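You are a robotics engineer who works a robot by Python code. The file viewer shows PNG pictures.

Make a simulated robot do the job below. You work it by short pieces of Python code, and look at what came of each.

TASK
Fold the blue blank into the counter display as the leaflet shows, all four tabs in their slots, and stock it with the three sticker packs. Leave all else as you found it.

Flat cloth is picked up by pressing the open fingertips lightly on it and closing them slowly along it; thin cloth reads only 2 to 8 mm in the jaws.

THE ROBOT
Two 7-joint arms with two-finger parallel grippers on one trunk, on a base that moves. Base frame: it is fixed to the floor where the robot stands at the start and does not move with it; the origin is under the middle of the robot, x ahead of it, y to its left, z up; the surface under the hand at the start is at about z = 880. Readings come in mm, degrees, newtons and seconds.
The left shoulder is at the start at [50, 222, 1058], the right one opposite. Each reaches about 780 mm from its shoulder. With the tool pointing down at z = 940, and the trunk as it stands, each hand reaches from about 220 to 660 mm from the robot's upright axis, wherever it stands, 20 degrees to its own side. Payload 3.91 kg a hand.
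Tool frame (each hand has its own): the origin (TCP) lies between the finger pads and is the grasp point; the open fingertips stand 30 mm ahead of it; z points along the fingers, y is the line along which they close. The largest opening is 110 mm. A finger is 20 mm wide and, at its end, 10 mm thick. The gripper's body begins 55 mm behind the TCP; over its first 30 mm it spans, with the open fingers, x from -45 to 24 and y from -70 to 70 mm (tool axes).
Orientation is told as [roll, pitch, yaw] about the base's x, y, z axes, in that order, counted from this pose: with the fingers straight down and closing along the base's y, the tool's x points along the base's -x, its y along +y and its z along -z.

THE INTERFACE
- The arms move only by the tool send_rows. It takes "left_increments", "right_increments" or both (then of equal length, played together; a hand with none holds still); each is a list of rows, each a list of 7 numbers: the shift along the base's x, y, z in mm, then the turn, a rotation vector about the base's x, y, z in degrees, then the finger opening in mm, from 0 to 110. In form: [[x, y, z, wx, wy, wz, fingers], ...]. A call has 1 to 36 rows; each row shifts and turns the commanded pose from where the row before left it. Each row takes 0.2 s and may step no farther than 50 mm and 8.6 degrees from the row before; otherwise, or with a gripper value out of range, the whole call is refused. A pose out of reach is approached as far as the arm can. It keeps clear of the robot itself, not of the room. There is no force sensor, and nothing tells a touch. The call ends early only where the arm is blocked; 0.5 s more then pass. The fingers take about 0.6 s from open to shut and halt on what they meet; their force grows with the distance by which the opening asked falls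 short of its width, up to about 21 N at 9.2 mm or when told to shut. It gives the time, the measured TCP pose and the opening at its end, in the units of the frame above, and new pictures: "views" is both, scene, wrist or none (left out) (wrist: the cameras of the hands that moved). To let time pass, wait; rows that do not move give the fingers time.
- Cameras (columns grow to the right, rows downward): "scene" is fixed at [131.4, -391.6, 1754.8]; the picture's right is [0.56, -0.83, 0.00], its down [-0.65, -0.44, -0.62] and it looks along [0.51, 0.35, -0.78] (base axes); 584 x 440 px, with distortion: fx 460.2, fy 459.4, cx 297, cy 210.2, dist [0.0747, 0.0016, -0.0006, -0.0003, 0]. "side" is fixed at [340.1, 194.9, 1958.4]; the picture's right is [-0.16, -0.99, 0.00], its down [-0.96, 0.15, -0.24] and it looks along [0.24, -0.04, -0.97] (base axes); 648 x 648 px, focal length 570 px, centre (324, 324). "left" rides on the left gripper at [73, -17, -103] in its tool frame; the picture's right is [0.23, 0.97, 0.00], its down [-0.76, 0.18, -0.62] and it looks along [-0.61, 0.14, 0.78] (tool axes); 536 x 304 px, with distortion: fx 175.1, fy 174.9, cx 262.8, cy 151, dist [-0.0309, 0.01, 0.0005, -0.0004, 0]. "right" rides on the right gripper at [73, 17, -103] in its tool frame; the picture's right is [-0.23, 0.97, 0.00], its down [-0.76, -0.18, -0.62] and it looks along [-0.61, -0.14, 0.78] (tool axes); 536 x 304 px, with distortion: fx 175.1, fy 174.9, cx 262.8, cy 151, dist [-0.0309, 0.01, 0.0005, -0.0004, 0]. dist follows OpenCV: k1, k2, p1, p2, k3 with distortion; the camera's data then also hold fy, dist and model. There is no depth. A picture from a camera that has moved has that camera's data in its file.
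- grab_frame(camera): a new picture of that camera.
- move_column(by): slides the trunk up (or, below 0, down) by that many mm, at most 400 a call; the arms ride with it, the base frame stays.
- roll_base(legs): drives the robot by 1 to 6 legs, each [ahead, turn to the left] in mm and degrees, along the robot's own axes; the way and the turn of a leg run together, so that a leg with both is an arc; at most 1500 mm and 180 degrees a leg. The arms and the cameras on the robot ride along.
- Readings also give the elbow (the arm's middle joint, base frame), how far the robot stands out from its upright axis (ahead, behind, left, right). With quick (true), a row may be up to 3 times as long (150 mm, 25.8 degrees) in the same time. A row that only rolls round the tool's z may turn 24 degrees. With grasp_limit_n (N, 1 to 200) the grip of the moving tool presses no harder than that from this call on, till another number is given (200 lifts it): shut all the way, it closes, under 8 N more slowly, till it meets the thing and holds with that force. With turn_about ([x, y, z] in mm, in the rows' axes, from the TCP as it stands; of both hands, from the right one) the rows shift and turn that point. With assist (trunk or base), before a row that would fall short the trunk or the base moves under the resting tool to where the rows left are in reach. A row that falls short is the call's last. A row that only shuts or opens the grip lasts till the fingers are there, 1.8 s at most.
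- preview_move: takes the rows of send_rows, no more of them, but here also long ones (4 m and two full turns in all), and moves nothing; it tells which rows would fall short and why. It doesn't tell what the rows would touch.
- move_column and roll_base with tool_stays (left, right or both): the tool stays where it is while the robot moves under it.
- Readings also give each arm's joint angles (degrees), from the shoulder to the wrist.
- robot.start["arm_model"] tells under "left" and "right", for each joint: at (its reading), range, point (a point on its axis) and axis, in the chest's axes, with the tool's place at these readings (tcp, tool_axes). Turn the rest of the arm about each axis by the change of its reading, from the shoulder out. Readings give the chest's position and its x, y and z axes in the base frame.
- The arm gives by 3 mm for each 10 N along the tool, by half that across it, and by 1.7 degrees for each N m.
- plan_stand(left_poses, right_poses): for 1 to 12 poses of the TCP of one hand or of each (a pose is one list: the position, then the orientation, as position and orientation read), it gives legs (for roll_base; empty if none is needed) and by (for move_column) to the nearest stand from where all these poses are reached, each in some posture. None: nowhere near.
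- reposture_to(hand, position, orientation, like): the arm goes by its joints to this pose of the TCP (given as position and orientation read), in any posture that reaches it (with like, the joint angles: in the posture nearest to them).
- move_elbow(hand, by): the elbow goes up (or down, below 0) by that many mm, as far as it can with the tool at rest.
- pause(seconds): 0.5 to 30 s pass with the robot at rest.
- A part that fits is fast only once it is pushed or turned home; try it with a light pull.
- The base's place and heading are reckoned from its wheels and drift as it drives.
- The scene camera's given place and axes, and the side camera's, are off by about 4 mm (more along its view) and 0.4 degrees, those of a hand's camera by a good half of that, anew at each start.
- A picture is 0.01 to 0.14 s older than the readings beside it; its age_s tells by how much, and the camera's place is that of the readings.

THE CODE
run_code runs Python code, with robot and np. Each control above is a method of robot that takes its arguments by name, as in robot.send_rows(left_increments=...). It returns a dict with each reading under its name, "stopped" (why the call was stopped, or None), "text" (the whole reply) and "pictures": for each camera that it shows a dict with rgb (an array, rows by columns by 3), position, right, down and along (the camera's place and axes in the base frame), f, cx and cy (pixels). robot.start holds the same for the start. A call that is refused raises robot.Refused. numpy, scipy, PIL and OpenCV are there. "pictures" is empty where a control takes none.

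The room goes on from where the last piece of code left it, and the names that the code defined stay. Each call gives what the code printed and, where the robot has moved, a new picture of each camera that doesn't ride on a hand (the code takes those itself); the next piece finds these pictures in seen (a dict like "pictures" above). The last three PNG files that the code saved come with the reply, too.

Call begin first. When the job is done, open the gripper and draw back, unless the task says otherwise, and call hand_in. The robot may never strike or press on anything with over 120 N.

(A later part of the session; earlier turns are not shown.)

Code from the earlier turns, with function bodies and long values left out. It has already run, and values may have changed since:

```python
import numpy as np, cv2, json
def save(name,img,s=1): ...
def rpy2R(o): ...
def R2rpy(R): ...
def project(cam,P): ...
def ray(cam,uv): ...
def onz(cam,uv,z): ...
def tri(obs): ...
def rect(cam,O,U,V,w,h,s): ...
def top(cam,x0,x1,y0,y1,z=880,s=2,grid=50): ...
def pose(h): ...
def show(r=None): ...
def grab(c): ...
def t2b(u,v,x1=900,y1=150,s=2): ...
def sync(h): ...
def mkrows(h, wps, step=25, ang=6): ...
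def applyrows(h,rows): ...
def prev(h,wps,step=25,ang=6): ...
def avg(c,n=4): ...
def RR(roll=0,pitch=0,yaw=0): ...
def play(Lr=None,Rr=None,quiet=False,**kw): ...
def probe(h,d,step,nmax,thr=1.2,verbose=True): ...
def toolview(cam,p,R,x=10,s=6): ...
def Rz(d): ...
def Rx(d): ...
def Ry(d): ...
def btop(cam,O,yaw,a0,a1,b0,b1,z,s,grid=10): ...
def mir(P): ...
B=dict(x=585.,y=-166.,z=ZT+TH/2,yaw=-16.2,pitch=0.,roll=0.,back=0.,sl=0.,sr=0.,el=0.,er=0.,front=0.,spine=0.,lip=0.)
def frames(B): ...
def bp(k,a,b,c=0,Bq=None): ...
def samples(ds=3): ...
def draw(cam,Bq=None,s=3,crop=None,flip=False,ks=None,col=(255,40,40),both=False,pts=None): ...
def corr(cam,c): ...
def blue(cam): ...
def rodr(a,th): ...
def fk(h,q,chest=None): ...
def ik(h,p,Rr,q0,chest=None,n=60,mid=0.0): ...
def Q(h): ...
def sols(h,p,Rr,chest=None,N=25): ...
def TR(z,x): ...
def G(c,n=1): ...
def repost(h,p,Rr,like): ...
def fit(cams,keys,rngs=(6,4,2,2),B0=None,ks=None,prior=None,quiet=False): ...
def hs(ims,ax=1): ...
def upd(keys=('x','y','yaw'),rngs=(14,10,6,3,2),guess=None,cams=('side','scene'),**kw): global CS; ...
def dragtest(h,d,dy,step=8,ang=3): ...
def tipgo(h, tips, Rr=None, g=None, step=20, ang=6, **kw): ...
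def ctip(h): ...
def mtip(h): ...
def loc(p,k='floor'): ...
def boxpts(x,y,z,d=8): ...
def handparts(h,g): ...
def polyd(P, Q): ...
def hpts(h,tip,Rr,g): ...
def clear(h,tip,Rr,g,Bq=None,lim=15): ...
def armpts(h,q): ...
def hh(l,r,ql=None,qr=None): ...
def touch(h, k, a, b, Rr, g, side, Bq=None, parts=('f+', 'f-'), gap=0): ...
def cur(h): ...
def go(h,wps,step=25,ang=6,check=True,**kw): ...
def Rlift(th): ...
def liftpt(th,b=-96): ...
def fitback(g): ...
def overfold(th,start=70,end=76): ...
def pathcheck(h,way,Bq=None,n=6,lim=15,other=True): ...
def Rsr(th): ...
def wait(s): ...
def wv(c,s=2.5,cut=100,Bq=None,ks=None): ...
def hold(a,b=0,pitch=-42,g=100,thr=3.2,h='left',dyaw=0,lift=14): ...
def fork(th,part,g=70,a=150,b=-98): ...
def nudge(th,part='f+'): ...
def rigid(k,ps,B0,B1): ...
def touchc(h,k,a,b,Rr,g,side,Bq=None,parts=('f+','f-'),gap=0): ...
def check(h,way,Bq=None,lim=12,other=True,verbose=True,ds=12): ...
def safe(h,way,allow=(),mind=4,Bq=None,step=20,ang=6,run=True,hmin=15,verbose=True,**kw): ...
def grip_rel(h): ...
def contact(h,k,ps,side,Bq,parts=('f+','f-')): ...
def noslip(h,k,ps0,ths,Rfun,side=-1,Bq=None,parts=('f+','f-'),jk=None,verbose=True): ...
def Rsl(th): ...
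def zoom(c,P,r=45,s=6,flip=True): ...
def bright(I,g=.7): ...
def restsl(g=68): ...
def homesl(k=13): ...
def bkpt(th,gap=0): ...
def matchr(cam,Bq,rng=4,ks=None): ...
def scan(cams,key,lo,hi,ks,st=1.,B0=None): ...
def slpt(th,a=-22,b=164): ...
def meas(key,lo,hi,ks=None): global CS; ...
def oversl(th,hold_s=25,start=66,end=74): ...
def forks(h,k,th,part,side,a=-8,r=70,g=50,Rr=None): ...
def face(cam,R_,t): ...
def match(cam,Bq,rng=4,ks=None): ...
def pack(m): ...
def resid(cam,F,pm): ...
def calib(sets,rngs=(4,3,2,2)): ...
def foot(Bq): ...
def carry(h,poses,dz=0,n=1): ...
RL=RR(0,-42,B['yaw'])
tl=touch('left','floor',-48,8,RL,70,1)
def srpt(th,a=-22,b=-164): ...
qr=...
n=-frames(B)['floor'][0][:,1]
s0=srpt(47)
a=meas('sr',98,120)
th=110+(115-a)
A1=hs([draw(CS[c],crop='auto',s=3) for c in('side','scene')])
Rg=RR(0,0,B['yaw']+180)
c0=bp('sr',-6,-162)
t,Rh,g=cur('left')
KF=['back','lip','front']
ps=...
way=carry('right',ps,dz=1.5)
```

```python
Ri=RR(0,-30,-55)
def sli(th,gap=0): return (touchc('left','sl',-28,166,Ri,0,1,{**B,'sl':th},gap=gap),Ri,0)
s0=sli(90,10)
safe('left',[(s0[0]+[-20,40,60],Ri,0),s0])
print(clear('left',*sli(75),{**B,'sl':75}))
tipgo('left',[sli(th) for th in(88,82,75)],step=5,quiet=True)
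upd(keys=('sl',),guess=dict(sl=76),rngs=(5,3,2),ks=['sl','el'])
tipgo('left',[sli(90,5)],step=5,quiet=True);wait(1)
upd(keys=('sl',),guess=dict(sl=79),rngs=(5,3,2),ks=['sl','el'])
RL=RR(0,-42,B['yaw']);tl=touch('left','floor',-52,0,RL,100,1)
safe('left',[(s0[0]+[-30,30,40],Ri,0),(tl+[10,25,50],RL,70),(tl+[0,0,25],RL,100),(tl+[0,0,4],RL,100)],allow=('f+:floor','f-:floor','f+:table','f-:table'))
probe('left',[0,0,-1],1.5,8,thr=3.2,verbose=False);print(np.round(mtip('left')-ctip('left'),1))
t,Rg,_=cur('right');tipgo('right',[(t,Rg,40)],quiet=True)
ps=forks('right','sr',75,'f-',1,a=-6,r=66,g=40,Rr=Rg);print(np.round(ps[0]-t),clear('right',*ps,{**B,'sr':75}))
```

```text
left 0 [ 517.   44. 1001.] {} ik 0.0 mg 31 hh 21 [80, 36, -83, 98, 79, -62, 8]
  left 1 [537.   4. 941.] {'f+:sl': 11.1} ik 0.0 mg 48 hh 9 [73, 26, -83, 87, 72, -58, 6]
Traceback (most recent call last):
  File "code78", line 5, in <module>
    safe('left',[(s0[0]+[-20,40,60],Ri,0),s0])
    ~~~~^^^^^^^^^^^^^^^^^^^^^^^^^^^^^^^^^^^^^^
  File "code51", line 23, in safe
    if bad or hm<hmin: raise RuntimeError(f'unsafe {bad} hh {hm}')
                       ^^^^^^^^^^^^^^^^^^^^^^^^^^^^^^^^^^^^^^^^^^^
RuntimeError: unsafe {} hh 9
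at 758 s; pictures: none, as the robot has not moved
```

```python
Ri=RR(0,-35,-84)
def sli(th,gap=0): return (touch('left','sl',-24,166,Ri,0,1,{**B,'sl':th},gap=gap),Ri,0)
s0=sli(90,8)
safe('left',[(s0[0]+[-5,50,60],Ri,0),s0])
print(clear('left',*sli(75),{**B,'sl':75}))
tipgo('left',[sli(th) for th in(88,82,75)],step=5,quiet=True)
upd(keys=('sl',),guess=dict(sl=76),rngs=(5,3,2),ks=['sl','el'])
tipgo('left',[sli(90,5)],step=5,quiet=True);wait(1)
upd(keys=('sl',),guess=dict(sl=79),rngs=(5,3,2),ks=['sl','el'])
RL=RR(0,-42,B['yaw']);tl=touch('left','floor',-52,0,RL,100,1)
safe('left',[(s0[0]+[-20,40,10],Ri,0),(tl+[10,20,45],RL,50),(tl+[0,0,20],RL,100),(tl+[0,0,4],RL,100)],allow=('f+:floor','f-:floor','f+:table','f-:table'))
probe('left',[0,0,-1],1.5,8,thr=3.2,verbose=False);print(np.round(mtip('left')-ctip('left'),1))
t,Rg,_=cur('right');tipgo('right',[(t,Rg,40)],quiet=True)
ps=forks('right','sr',75,'f-',1,a=-6,r=66,g=40,Rr=Rg);print(np.round(ps[0]-t),clear('right',*ps,{**B,'sr':75}))
```

```text
left 0 [ 537.   49. 1006.] {} ik 0.0 mg 32 hh 51 [77, 32, -76, 79, 101, -68, -43]
  left 1 [542.  -1. 946.] {'f+:sl': 9.2} ik 0.0 mg 46 hh 42 [70, 23, -75, 72, 94, -63, -43]
left t 760.2 [539.1  14.8 968.4] [-0.4, -34.9, -83.8] g 0.1 err [-0.7 -1.3 -1.7] [ 0.1  0.3 -0. ] J [74.5, 23.6, -83.3, 72.0, 99.8, -58.9, -43.3]
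{'f+:sl': 0.1, 'f-:sl': 9.8}
{'sl': 77.9} [(38, 0.14), (52, 0.46)]
{'sl': 79.7} [(38, 0.13), (53, 0.32)]
  left 0 [522.  39. 956.] {} ik 0.0 mg 49 hh 30 [72, 32, -79, 82, 97, -62, -42]
  left 1 [470.  47. 934.] {} ik 0.0 mg 53 hh 26 [62, 40, -73, 91, 100, -59, -51]
  left 2 [460.  27. 909.] {} ik 0.0 mg 53 hh 34 [58, 37, -74, 91, 96, -56, -50]
  left 3 [460.  27. 893.] {'f+:floor': 4.1, 'f+:table': 5.9, 'f-:floor': 4.1, 'f-:table': 5.9} ik 0.0 mg 54 hh 39 [56, 36, -73, 89, 95, -56, -51]
left t 766.6 [457.8  45.7 915.1] [-0.1, -41.8, -90.3] g 100.2 err [-1.9 -1.7 -0.6] [ 0.2  0.1 -0.2] J [60.9, 37.1, -80.1, 89.6, 98.9, -51.4, -51.5]
[-1.8 -0.5  2.9]
[-33.  -0.  -0.] {'f-:sr': 0.2}
at 769 s; pictures: scene, side
```

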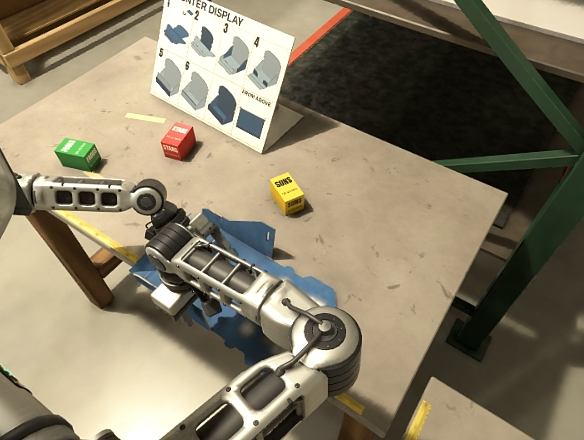

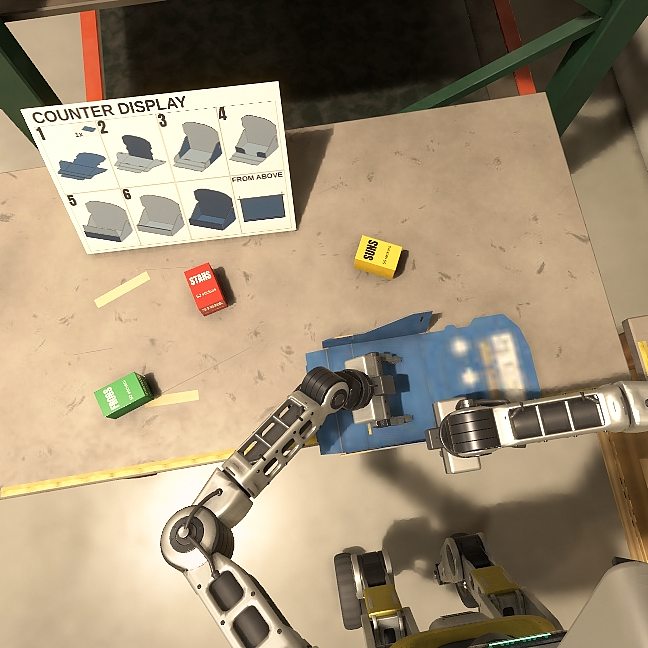

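```python
tipgo('right',[ps],step=5,quiet=True)
c0=bp('sr',-6,-166,Bq={**B,'sr':80})
tipgo('right',[(c0,Rg,40)],step=5,quiet=True);B['sr']=79.5
safe('right',[(c0+[0,0,45],Rg,40),([335,-110,990],RR(0,-15,65),0),([322,-165,915],RR(0,-15,40),0)],allow=('f+:sr','f-:sr'),mind=4)
upd(keys=('x','y','yaw','sl'),rngs=(4,3,2),ks=KF+['sl']);meas('sr',70,90)
def Rlift(th): return RR(0,np.interp(th,[0,30,60,90,130],[-50,-44,-35,-32,-30]),np.interp(th,[0,30,60,90,130],[35,55,58,45,30]))
t0=liftpt(0,-99)[0];R0_=Rlift(0)
safe('right',[([318,-168,860],RR(0,-20,25),0),(t0+[-35,0,-5],R0_,0),(t0+[0,0,-5],R0_,0)],allow=('f+:back','f-:back'),step=15)
for th in(30,60,75,90,105,118):
    print(th,clear('right',*liftpt(th),{**B,'back':th},lim=25),{k:v for k,v in clear('left',*cur('left'),{**B,'back':th},lim=25).items() if 'back' in k})
```

```text
right 0 [346. -18. 990.] {} ik 0.0 mg 31 hh 61 [94, 20, -96, 112, 91, -84, 2]
  right 1 [ 335. -110.  990.] {} ik 0.0 mg 11 hh 77 [89, 52, -94, 133, 82, -73, 18]
  right 2 [ 322. -165.  915.] {} ik 0.0 mg 6 hh 167 [71, 62, -94, 138, 59, -71, 40]
right t 775.5 [ 317.5 -168.1  942.3] [0.3, -14.7, 39.7] g 0.2 err [ 1.4  1.9 -1.7] [ 0.   0.4 -0.2] J [72.6, 61.3, -96.7, 136.7, 58.8, -69.7, 40.1]
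{'x': 459.4, 'y': -24.4, 'yaw': -90.3, 'sl': 79.4} [(314, 0.16), (253, 0.38)]
sr 78.2 n 66
  right 0 [ 318. -168.  860.] {} ik 0.0 mg 7 hh 167 [55, 61, -94, 136, 35, -68, 59]
  right 1 [ 325. -169.  840.] {} ik 0.0 mg 7 hh 176 [25, 72, -86, 130, -24, -33, 78]
  right 2 [ 360. -169.  840.] {'f+:back': 8.7, 'f-:back': 4.4, 'f-:table': 10.3} ik 0.0 mg 16 hh 187 [30, 69, -84, 126, -14, -31, 72]
right t 778.5 [ 341.8 -180.   859.6] [0.5, -49.4, 34.3] g 0.2 err [0.9 2.2 0. ] [-0.1  0.7 -0.3] J [42.8, 68.8, -98.4, 125.3, -17.7, -31.9, 80.1]
30 {'f+:back': 0.1, 'f-:back': 1.7} {}
60 {'f+:back': 0.6, 'f-:back': 6.1} {}
75 {'f+:back': 0.1, 'f-:back': 6.1} {}
90 {'f+:back': 0.1, 'f-:back': 7.2} {}
105 {'f+:back': 0.1, 'f-:back': 7.6} {}
118 {'f+:back': 0.1, 'f-:back': 7.4} {'body:back': 19.5}
at 779 s; pictures: scene, side
```

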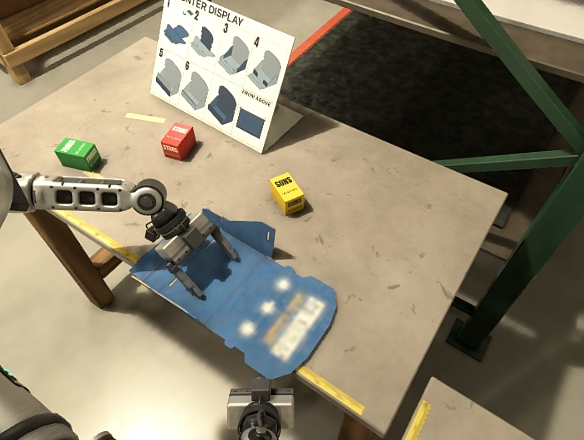

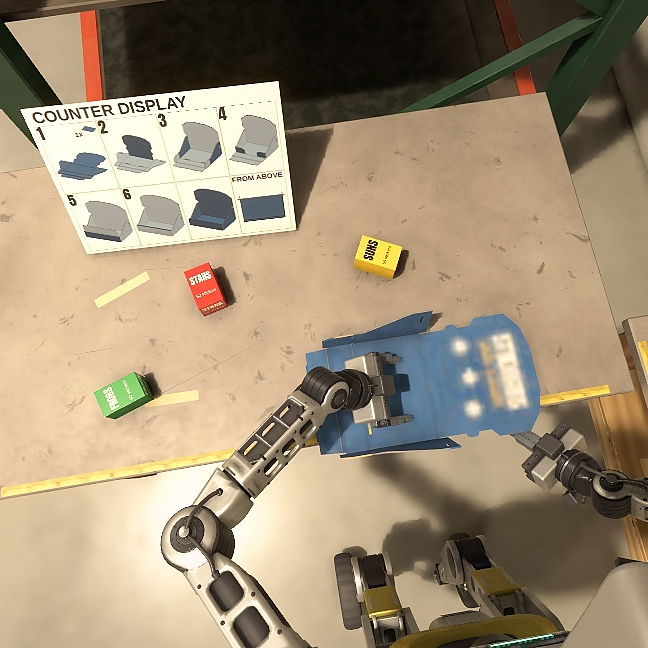

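```python
tipgo('right',[liftpt(0,-99),liftpt(6,-98)]+[liftpt(th) for th in range(12,67,6)],step=9,quiet=True)
tipgo('right',[liftpt(th) for th in range(70,91,4)],step=5)
upd(keys=('x','y','yaw','back','sl'),guess=dict(back=90),rngs=(5,3,2),ks=KF+['sl']);meas('sr',70,90)
save('a.png',hs([draw(CS[c],crop='auto',s=4) for c in('side','scene')]));save('w.png',wv(G('left',2),2.5,100))
```

```text
right t 789.3 [ 353.2  -48.9 1050.8] [0.2, -31.9, 44.6] g 0.2 err [ 1.1  0.6 -1.2] [ 0.   0.2 -0.3] J [103.7, 40.3, -107.8, 136.2, 62.8, -57.6, 60.8]
{'x': 458.9, 'y': -23.7, 'yaw': -90.4, 'back': 89.9, 'sl': 79.0} [(233, 0.15), (225, 0.59)]
sr 78.3 n 23
at 789 s; pictures: scene, side, a.png, w.png
```

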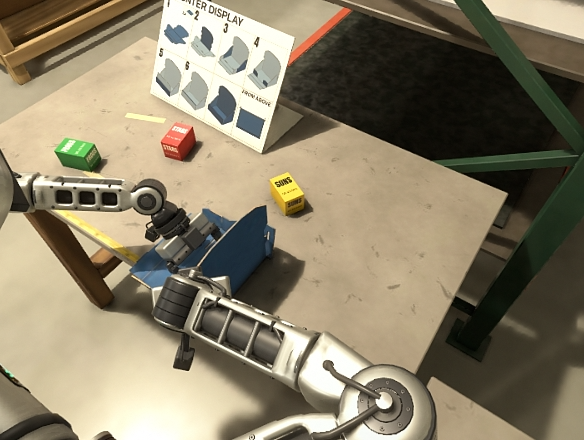

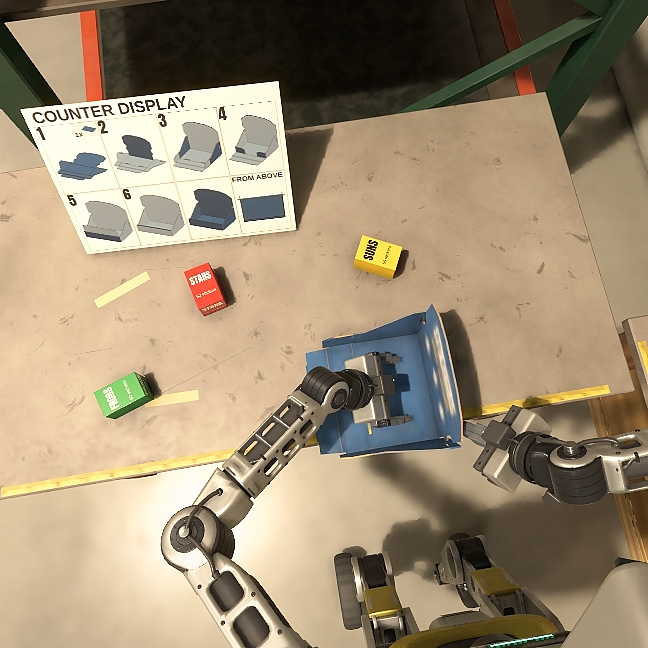

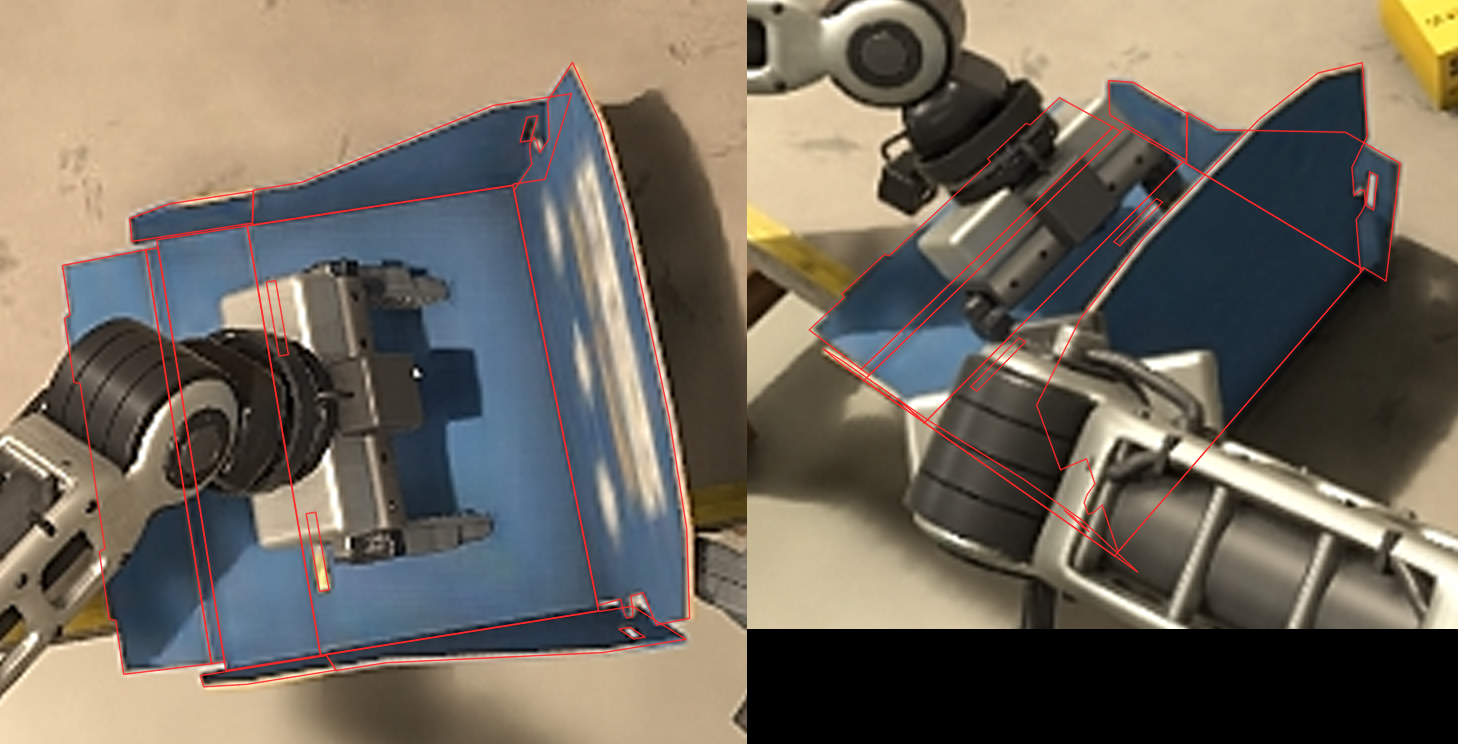

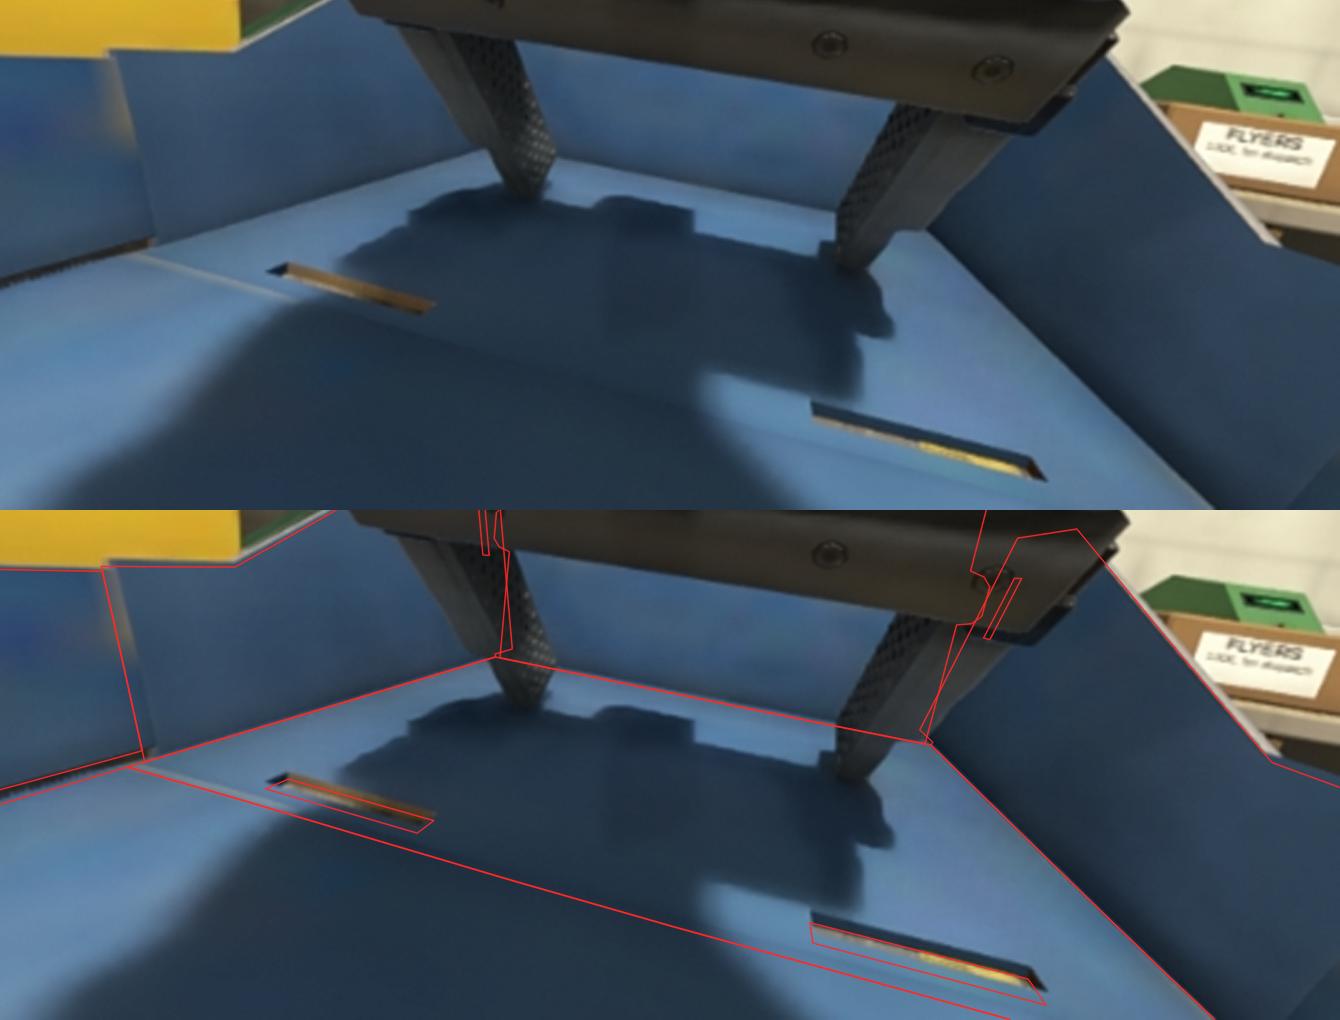

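```python
tipgo('right',[liftpt(th) for th in(95,100,105,110,116)],step=6)
meas('back',108,122)
wait(30)
tipgo('right',[liftpt(th) for th in range(110,75,-6)],step=8,quiet=True)
meas('back',80,100);print(scan([CS['side']],'back',80,100,['back']),scan([CS['scene']],'back',80,100,['back']))
upd(keys=('x','y','yaw','sl'),rngs=(3,2),ks=KF+['sl']);meas('sr',70,90)
save('a.png',hs([draw(CS[c],crop='auto',s=4) for c in('side','scene')]))
```

```text
right t 792.7 [ 351.6   22.7 1040.2] [-0.3, -30.4, 35.2] g 0.2 err [ 0.8  0.6 -2.2] [-0.4  0.1 -0.2] J [99.9, 20.0, -103.7, 127.4, 60.4, -68.7, 80.5]
back 116.4 n 59
back 88.8 n 113
back 88.8 n 66
back 88.8 n 47
88.79201870758925 88.78785450840252
{'x': 458.8, 'y': -23.5, 'yaw': -90.7, 'sl': 79.0} [(234, 0.29), (217, 0.63)]
sr 78.9 n 41
at 827 s; pictures: scene, side, a.png
```

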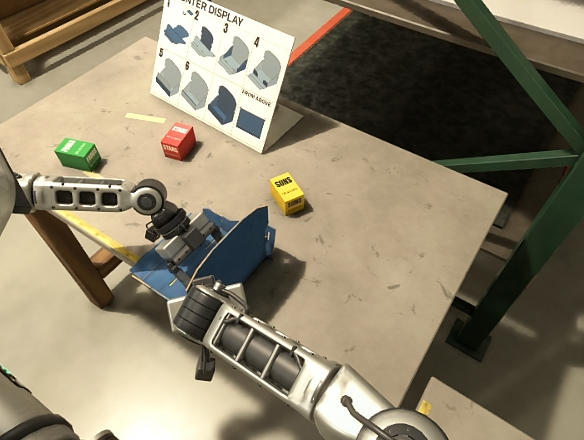

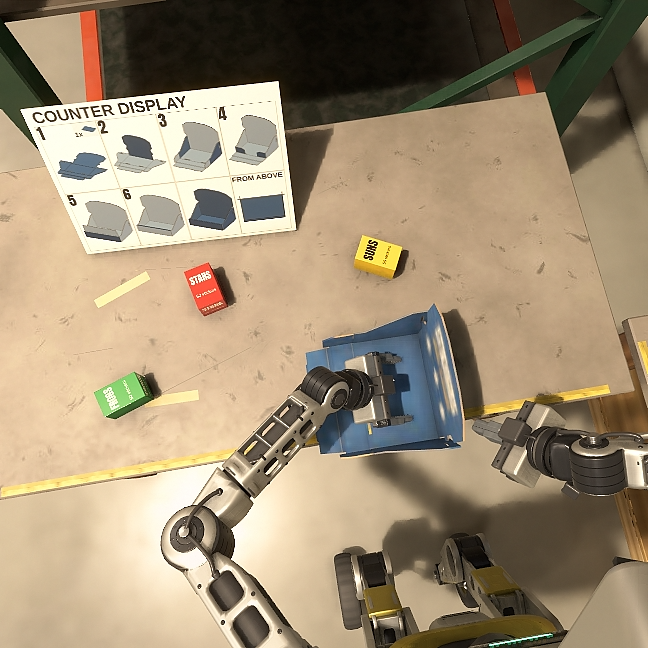

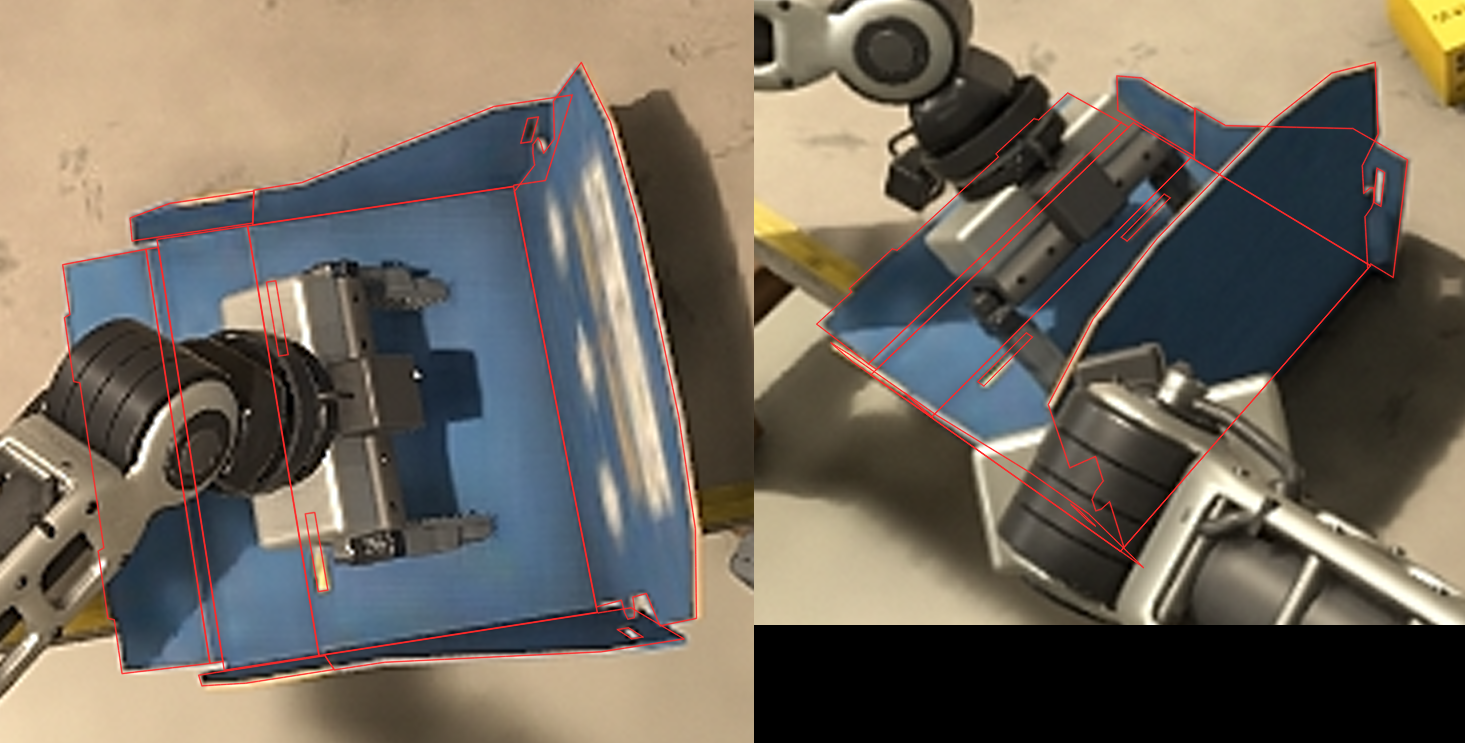

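```python
tipgo('right',[liftpt(th) for th in(84,90,95,100,105,110,114,118)],step=8,quiet=True)
meas('back',112,124)
wait(30)
tipgo('right',[liftpt(th) for th in range(112,75,-6)],step=8,quiet=True)
meas('back',84,98)
def srpt(th,a=-24,b=-164):
    Rr=RR(0,-46,B['yaw']+142);Bq={**B,'sr':th};return (touchc('right','sr',a,b,Rr,0,-1,Bq),Rr,0)
for th in(74,80,90,92): print(th,np.round(srpt(th)[0]),clear('right',*srpt(th),{**B,'sr':th}))
s0=srpt(72)
safe('right',[([340,-105,980],RR(0,-32,60),0),([322,-70,935],s0[1],0),s0],run=False)
```

```text
back 118.3 n 91
back 91.1 n 117
74 [327.   3. 934.] {'f+:sr': 7.7, 'f-:sr': 0.1}
80 [333.   3. 935.] {'f+:sr': 7.9, 'f-:sr': 0.1}
90 [344.   3. 936.] {'f+:sr': 8.0, 'f-:back': 9.6, 'f-:sr': 0.2, 'body:back': 13.3}
92 [346.   3. 936.] {'f+:sr': 8.0, 'f-:back': 7.9, 'f-:sr': 0.1, 'body:back': 11.7}
  right 0 [ 340. -105.  980.] {} ik 0.0 mg 5 hh 129 [86, 63, -102, 139, 65, -51, 22]
  right 1 [322. -70. 935.] {} ik 0.0 mg 1 hh 122 [55, 62, -94, 143, 19, -47, 48]
  right 2 [325.   3. 933.] {'f-:sr': 7.6} ik 0.0 mg 2 hh 75 [48, 43, -87, 138, 17, -61, 49]
at 865 s; pictures: scene, side
```

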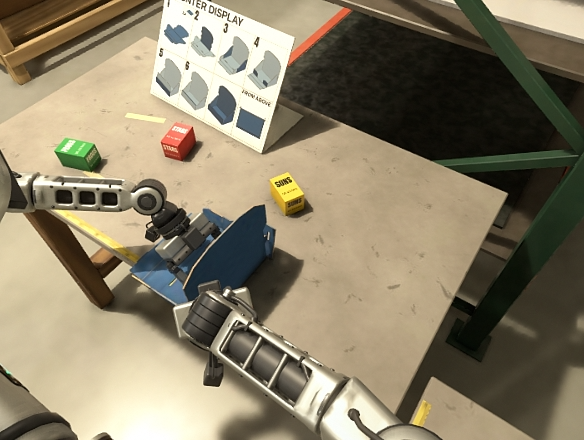

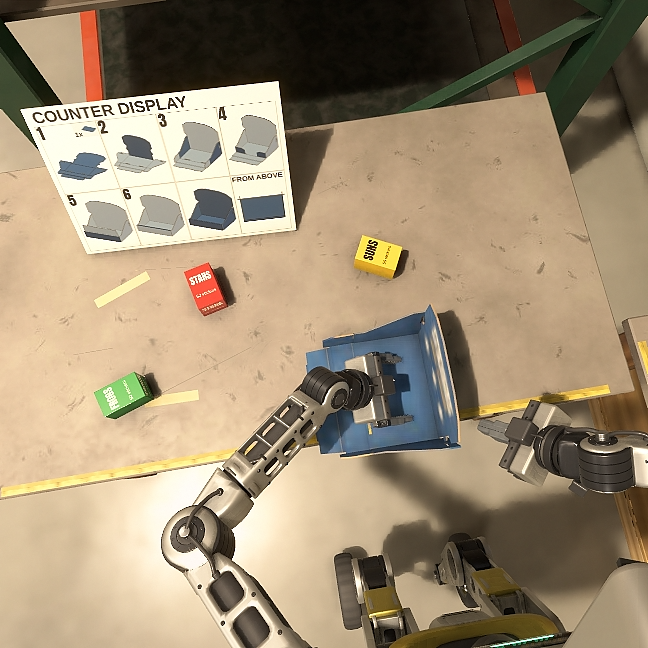

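```python
t,Rh,g=cur('left')
safe('left',[(t+[0,0,12],Rh,g)],allow=('f+:','f-:'),verbose=False)
safe('left',[(t+[0,40,75],Rh,g),([450,250,1020],RR(0,-30,-60),0)],verbose=False)
upd(keys=('x','y','yaw','sl'),rngs=(3,2),ks=KF+['sl','el','floor']);meas('back',86,96)
gt=bp('back',165,0,Bq={**B,'back':90});Rg=RR(0,0,B['yaw']+90)
safe('right',[([400,-120,1060],RR(0,-18,30),30),([450,-100,1115],RR(0,0,5),50),(gt+[0,0,68],Rg,50),(gt,Rg,50)])
tipgo('right',[(gt,Rg,12)],quiet=True);tipgo('right',[(gt,Rg,0)]);play(None,[[0]*7]*2,quiet=True)
KF2=['lip','front','floor','sl','el']
upd(keys=('x','y','yaw'),rngs=(4,3,2),ks=KF2)
ps=[(np.interp(s,[0,.6,1],[B['x'],522,522]),np.interp(s,[0,1],[B['y'],0]),np.interp(s,[0,1],[B['yaw'],0])) for s in np.linspace(0,1,25)[1:]]
print([round(foot({**B,'x':x,'y':y,'yaw':w})[0]) for x,y,w in ps])
way=carry('right',ps,dz=3);check('right',way[5::6],Bq={**B,'z':0})
tipgo('right',way,step=10,ang=4)
probe('right',[0,0,-1],1.5,6,thr=1.5,verbose=False)
upd(keys=('x','y','yaw'),guess=dict(zip(('x','y','yaw'),ps[-1])),rngs=(6,4,3,2),ks=KF2,cams=('side','scene','left'))
meas('back',86,96)
save('a.png',hs([draw(CS[c],crop='auto',s=4) for c in('side','scene')]))
```

```text
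left t 865.6 [457.2  45.7 918.8] [-0.1, -41.8, -90.3] g 100.4 err [-2.5 -1.7 -1.4] [ 0.2  0.1 -0.2] J [60.4, 36.9, -79.9, 89.4, 98.5, -51.4, -51.7]
left t 868.8 [ 440.9  262.6 1045.8] [-0.2, -30.1, -60.2] g 0.0 err [-1.6 -0.4 -0.2] [-0.2  0.1 -0.3] J [71.8, 73.2, -71.3, 111.0, 98.3, -65.6, -25.9]
{'x': 459.0, 'y': -24.4, 'yaw': -90.6, 'sl': 79.4} [(306, 0.39), (359, 0.52)]
back 91.3 n 105
  right 0 [ 400. -120. 1060.] {} ik 0.0 mg 7 hh 264 [103, 48, -95, 126, 87, -77, 49]
  right 1 [ 450. -100. 1115.] {} ik 0.0 mg 23 hh 266 [111, 29, -98, 93, 109, -92, 58]
  right 2 [ 459.  -24. 1115.] {} ik 0.0 mg 24 hh 197 [112, 15, -99, 82, 111, -90, 66]
  right 3 [ 459.  -24. 1047.] {} ik 0.0 mg 26 hh 179 [104, 16, -100, 86, 104, -85, 69]
right t 873.7 [ 460.6  -21.8 1077. ] [0.0, 0.5, -0.7] g 50.5 err [1.6 2.6 0.4] [ 0.   0.5 -0.1] J [109.9, 13.7, -107.9, 84.3, 111.3, -79.9, 66.4]
right t 874.9 [ 460.5  -21.8 1077. ] [-0.1, 0.5, -0.7] g 2.3 err [1.5 2.6 0.5] [-0.1  0.5 -0.1] J [109.9, 13.6, -107.9, 84.3, 111.3, -80.0, 66.4]
{'x': 459.4, 'y': -23.5, 'yaw': -90.7} [(218, 0.4), (191, 0.29)]
[94, 90, 85, 81, 77, 75, 75, 75, 77, 80, 84, 87, 91, 95, 101, 109, 118, 125, 132, 139, 147, 152, 153, 154]
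  right 0 [ 485.  -19. 1050.] {} ik 0.0 mg 29 hh 181 [104, 12, -100, 77, 105, -86, 41]
  right 1 [ 512.  -13. 1050.] {} ik 0.0 mg 26 hh 184 [101, 8, -98, 67, 103, -89, 13]
  right 2 [ 523.   -7. 1050.] {} ik 0.0 mg 25 hh 180 [100, 6, -97, 62, 102, -90, -12]
  right 3 [ 523.   -0. 1050.] {} ik 0.0 mg 25 hh 180 [100, 5, -97, 61, 102, -90, -35]
right t 880.6 [5.2410e+02 6.0000e-01 1.0782e+03] [0.1, 0.4, 90.2] g 2.3 err [ 1.2  1.  -1.3] [-0.4  0.1  0.1] J [101.8, 3.8, -99.9, 59.7, 104.6, -88.6, -35.4]
{'x': 524.9, 'y': -0.7, 'yaw': 0.1} [(162, 0.72), (132, 0.23), (226, 0.39)]
back 90.2 n 22
at 881 s; pictures: scene, side, a.png
```

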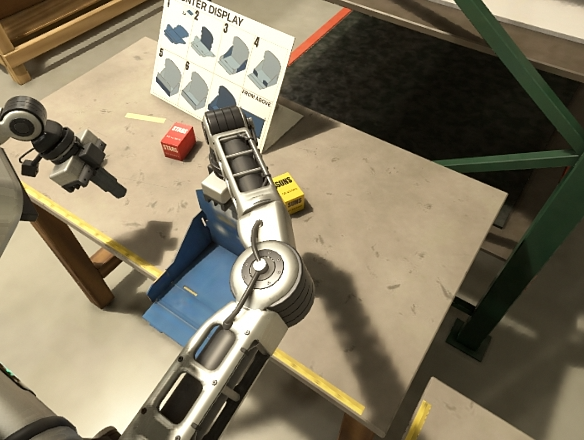

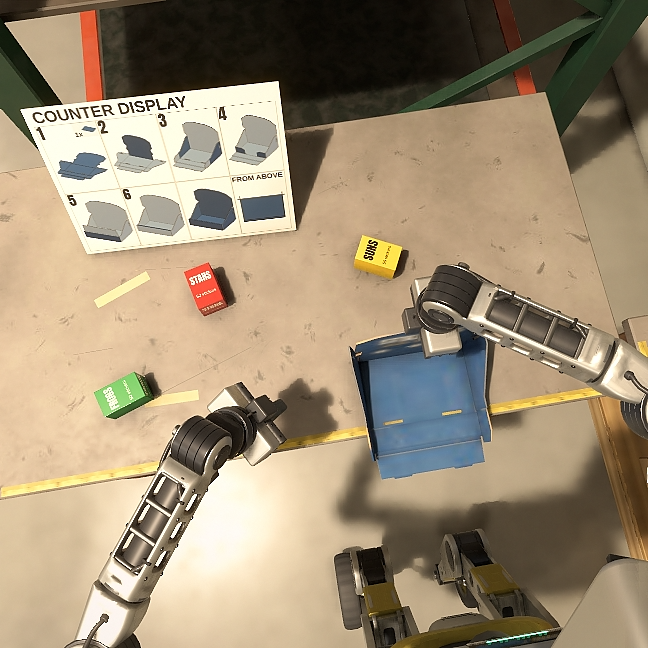

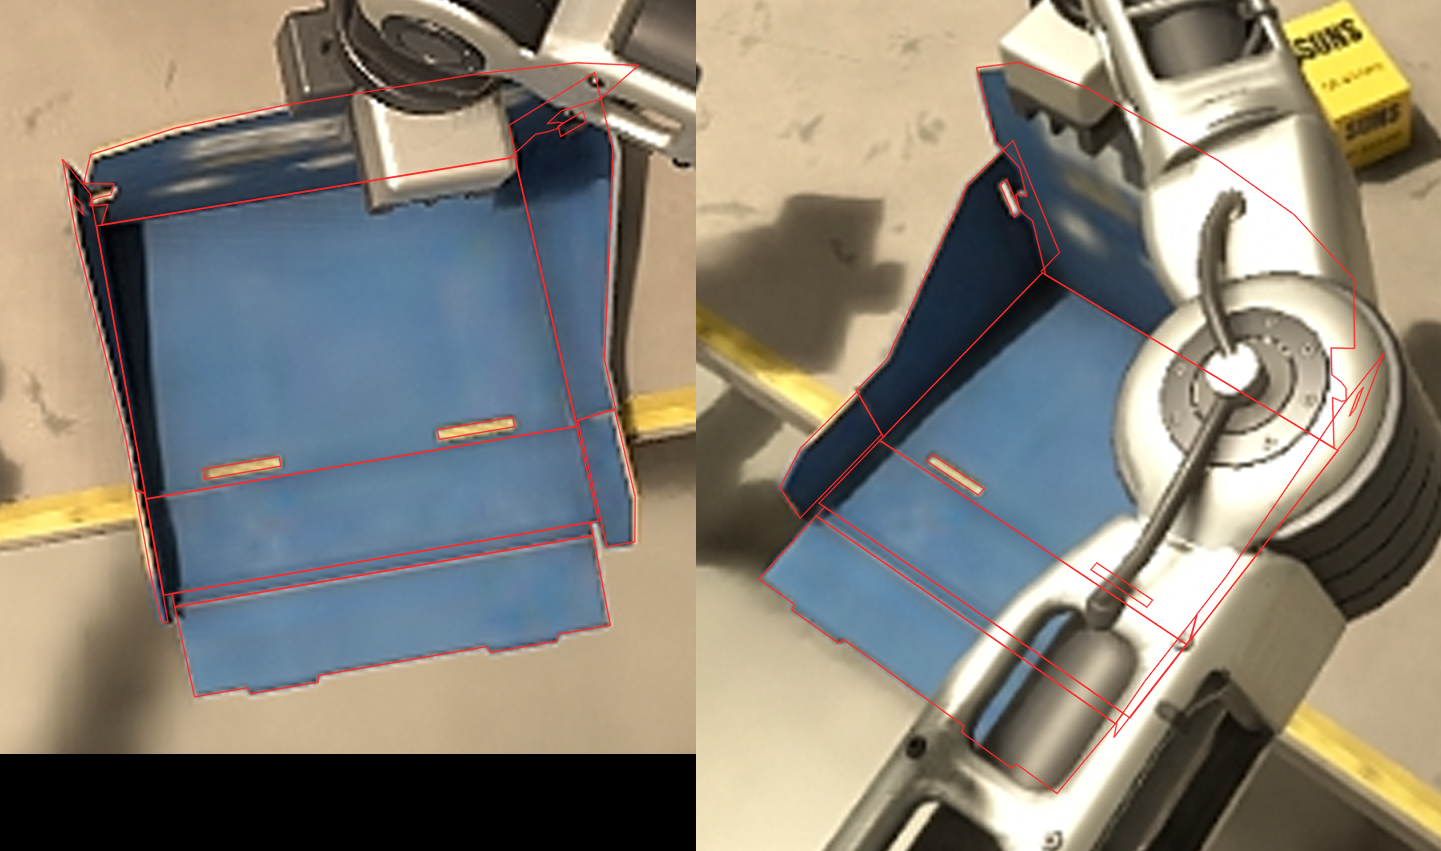

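```python
B['back']=90
def slpt(th,a=-26,b=160):
    Rr=RR(0,-48,B['yaw']-85);Bq={**B,'sl':th};return (touchc('left','sl',a,b,Rr,0,-1,Bq),Rr,0)
for th in(72,80,91): print(th,np.round(slpt(th)[0]),clear('left',*slpt(th),{**B,'sl':th}))
s0=slpt(70)
safe('left',[(s0[0]+[-10,50,20],s0[1],0),s0])
ims=[]
for th in(81,84.5,88,91,93):
    tipgo('left',[slpt(th)],step=4,quiet=True)
    w=G('left',3);C=G('scene');Bq={**B,'sl':min(th,90)}
    print(th,np.round(mtip('left')-ctip('left'),1),np.round(mtip('right')-ctip('right'),1))
    ims.append(hs([bright(zoom(w,bp('sl',0,165,Bq=Bq),40,4)),bright(zoom(C,bp('sl',0,165,Bq=Bq),20,8,False))],0))
    if th==84.5:break
save('w.png',hs(ims));save('w2.png',wv(w,3,100,Bq))
```

```text
72 [508. 128. 929.] {'f+:sl': 1.0, 'f-:sl': 0.2}
80 [508. 120. 931.] {'f+:back': 8.6, 'f+:sl': 1.0, 'f-:sl': 0.1}
91 [508. 109. 932.] {'f+:back': 5.1, 'f+:sl': 1.0, 'f-:sl': 0.2}
  left 0 [498. 180. 948.] {} ik 0.0 mg 36 hh 182 [55, 52, -60, 83, 114, -67, -70]
  left 1 [508. 130. 928.] {'f+:sl': 10.5, 'f-:sl': 9.6} ik 0.0 mg 49 hh 156 [52, 44, -58, 81, 106, -65, -66]
left t 883.4 [504.6 150.5 949.3] [-0.3, -47.8, -84.6] g 0.0 err [-1.4 -1.4  1. ] [0.2 0.2 0. ] J [60.2, 47.2, -71.0, 81.7, 114.6, -58.8, -67.6]
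81 [-3.2 -1.7  0.3] [1.3 0.6 1.1]
84.5 [-1.9 -1.5  1. ] [1.2 0.5 1.1]
at 885 s; pictures: scene, side, w.png, w2.png
```

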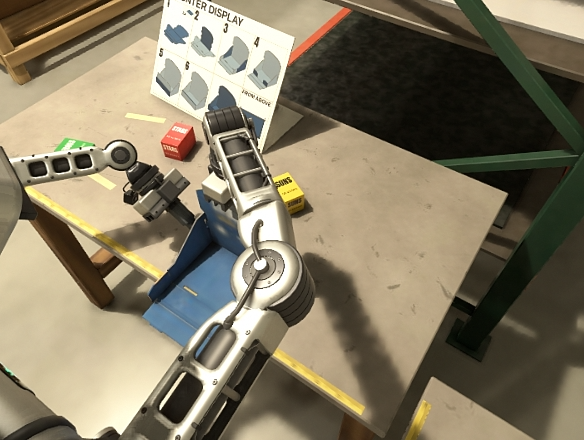

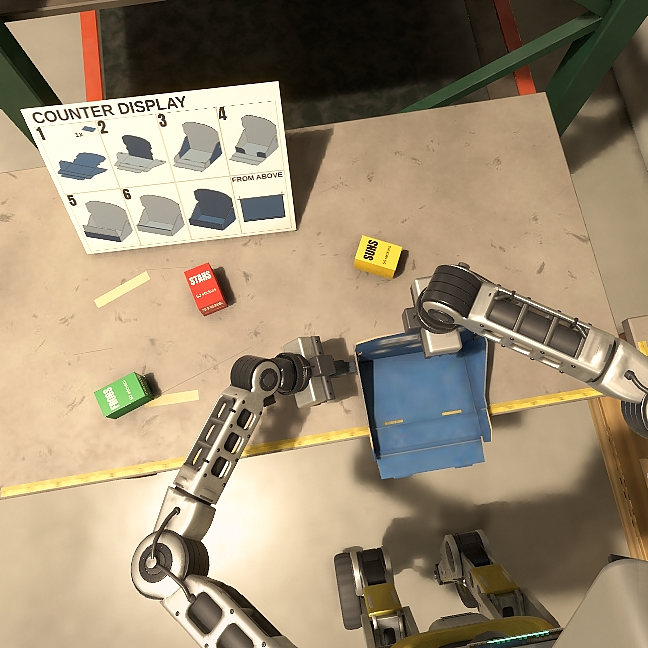

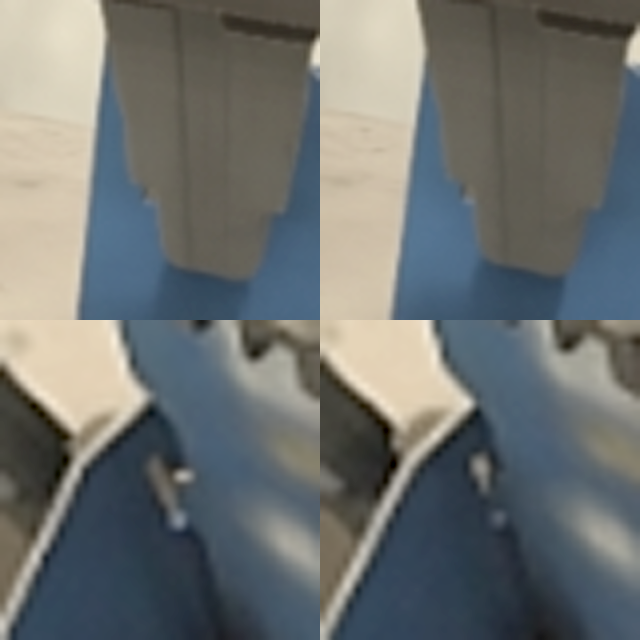

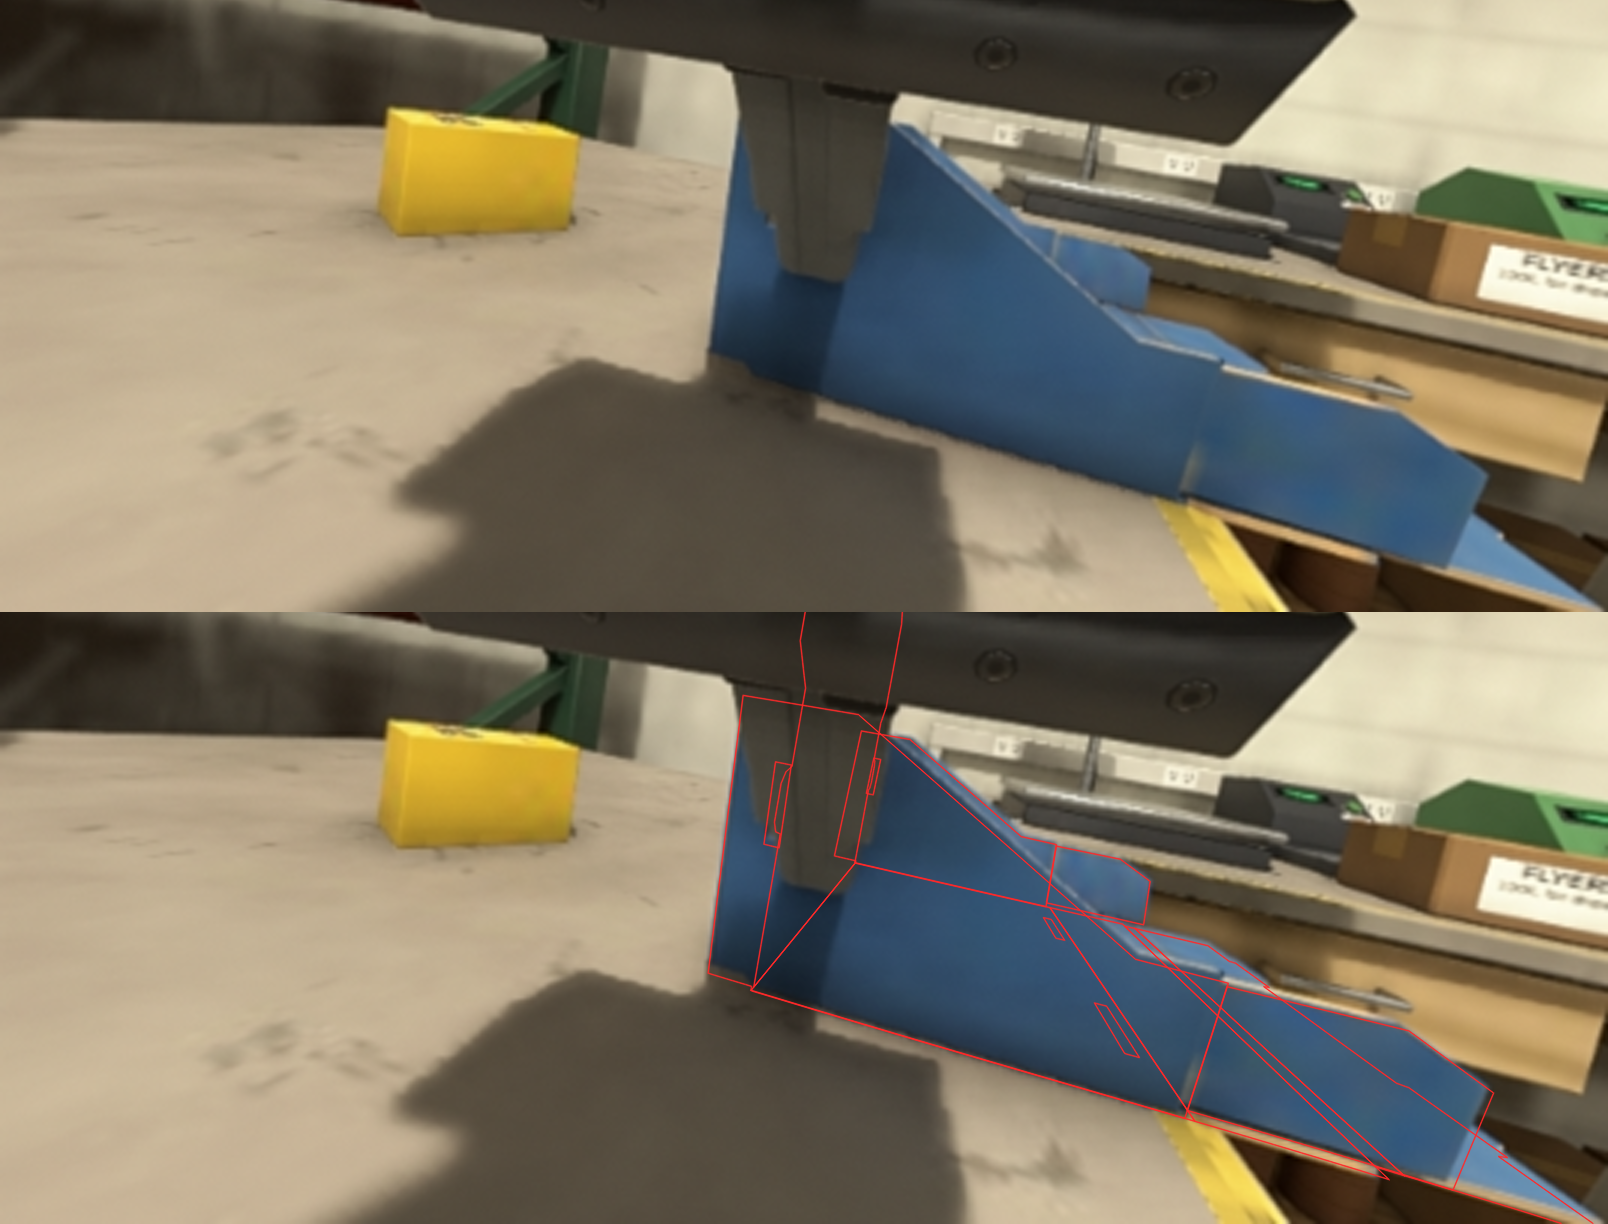

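```python
show()
print(B)
import inspect
```

```text
t 884.8 stopped None
  left [504.2, 136.2, 952.9] [-0.4, -47.9, -84.6] 0.0 J [60.7, 45.9, -71.3, 82.8, 113.2, -58.0, -65.1] elb [244.6, 423.5, 1112.7]
  right [524.2, 0.3, 1079.1] [0.1, 0.4, 90.1] 2.3 J [101.5, 3.8, -100.0, 59.8, 104.5, -88.3, -35.3] elb [340.6, -222.6, 1273.4]
{'x': 524.9037113724096, 'y': -0.6777693179343558, 'z': 881.55, 'yaw': 0.13045074488437716, 'pitch': 0, 'roll': 0, 'back': 90, 'sl': 79.4072936120157, 'sr': 78.86647803179842, 'el': 0.0, 'er': 0.0, 'front': 0, 'spine': 0.0, 'lip': 0.0}
at 885 s; pictures: none, as the robot has not moved
```

```python
for th in (88,91,93):
    tipgo('left',[slpt(th)],step=5,quiet=True)
    print(th,np.round(mtip('left')-ctip('left'),1))
wait(1)
cl=G('left');cs=G('side');cr=G('right')
B['sl']=91
save('a.png',wv(cl))
save('b.png',hs([draw(cs,s=3,crop='auto',both=True)]))
```

```text
88 [-2.4 -0.1  0.3]
91 [-1.5 -0.6  0.5]
93 [-2.4  1.1  0.3]
at 887 s; pictures: scene, side, a.png, b.png
```

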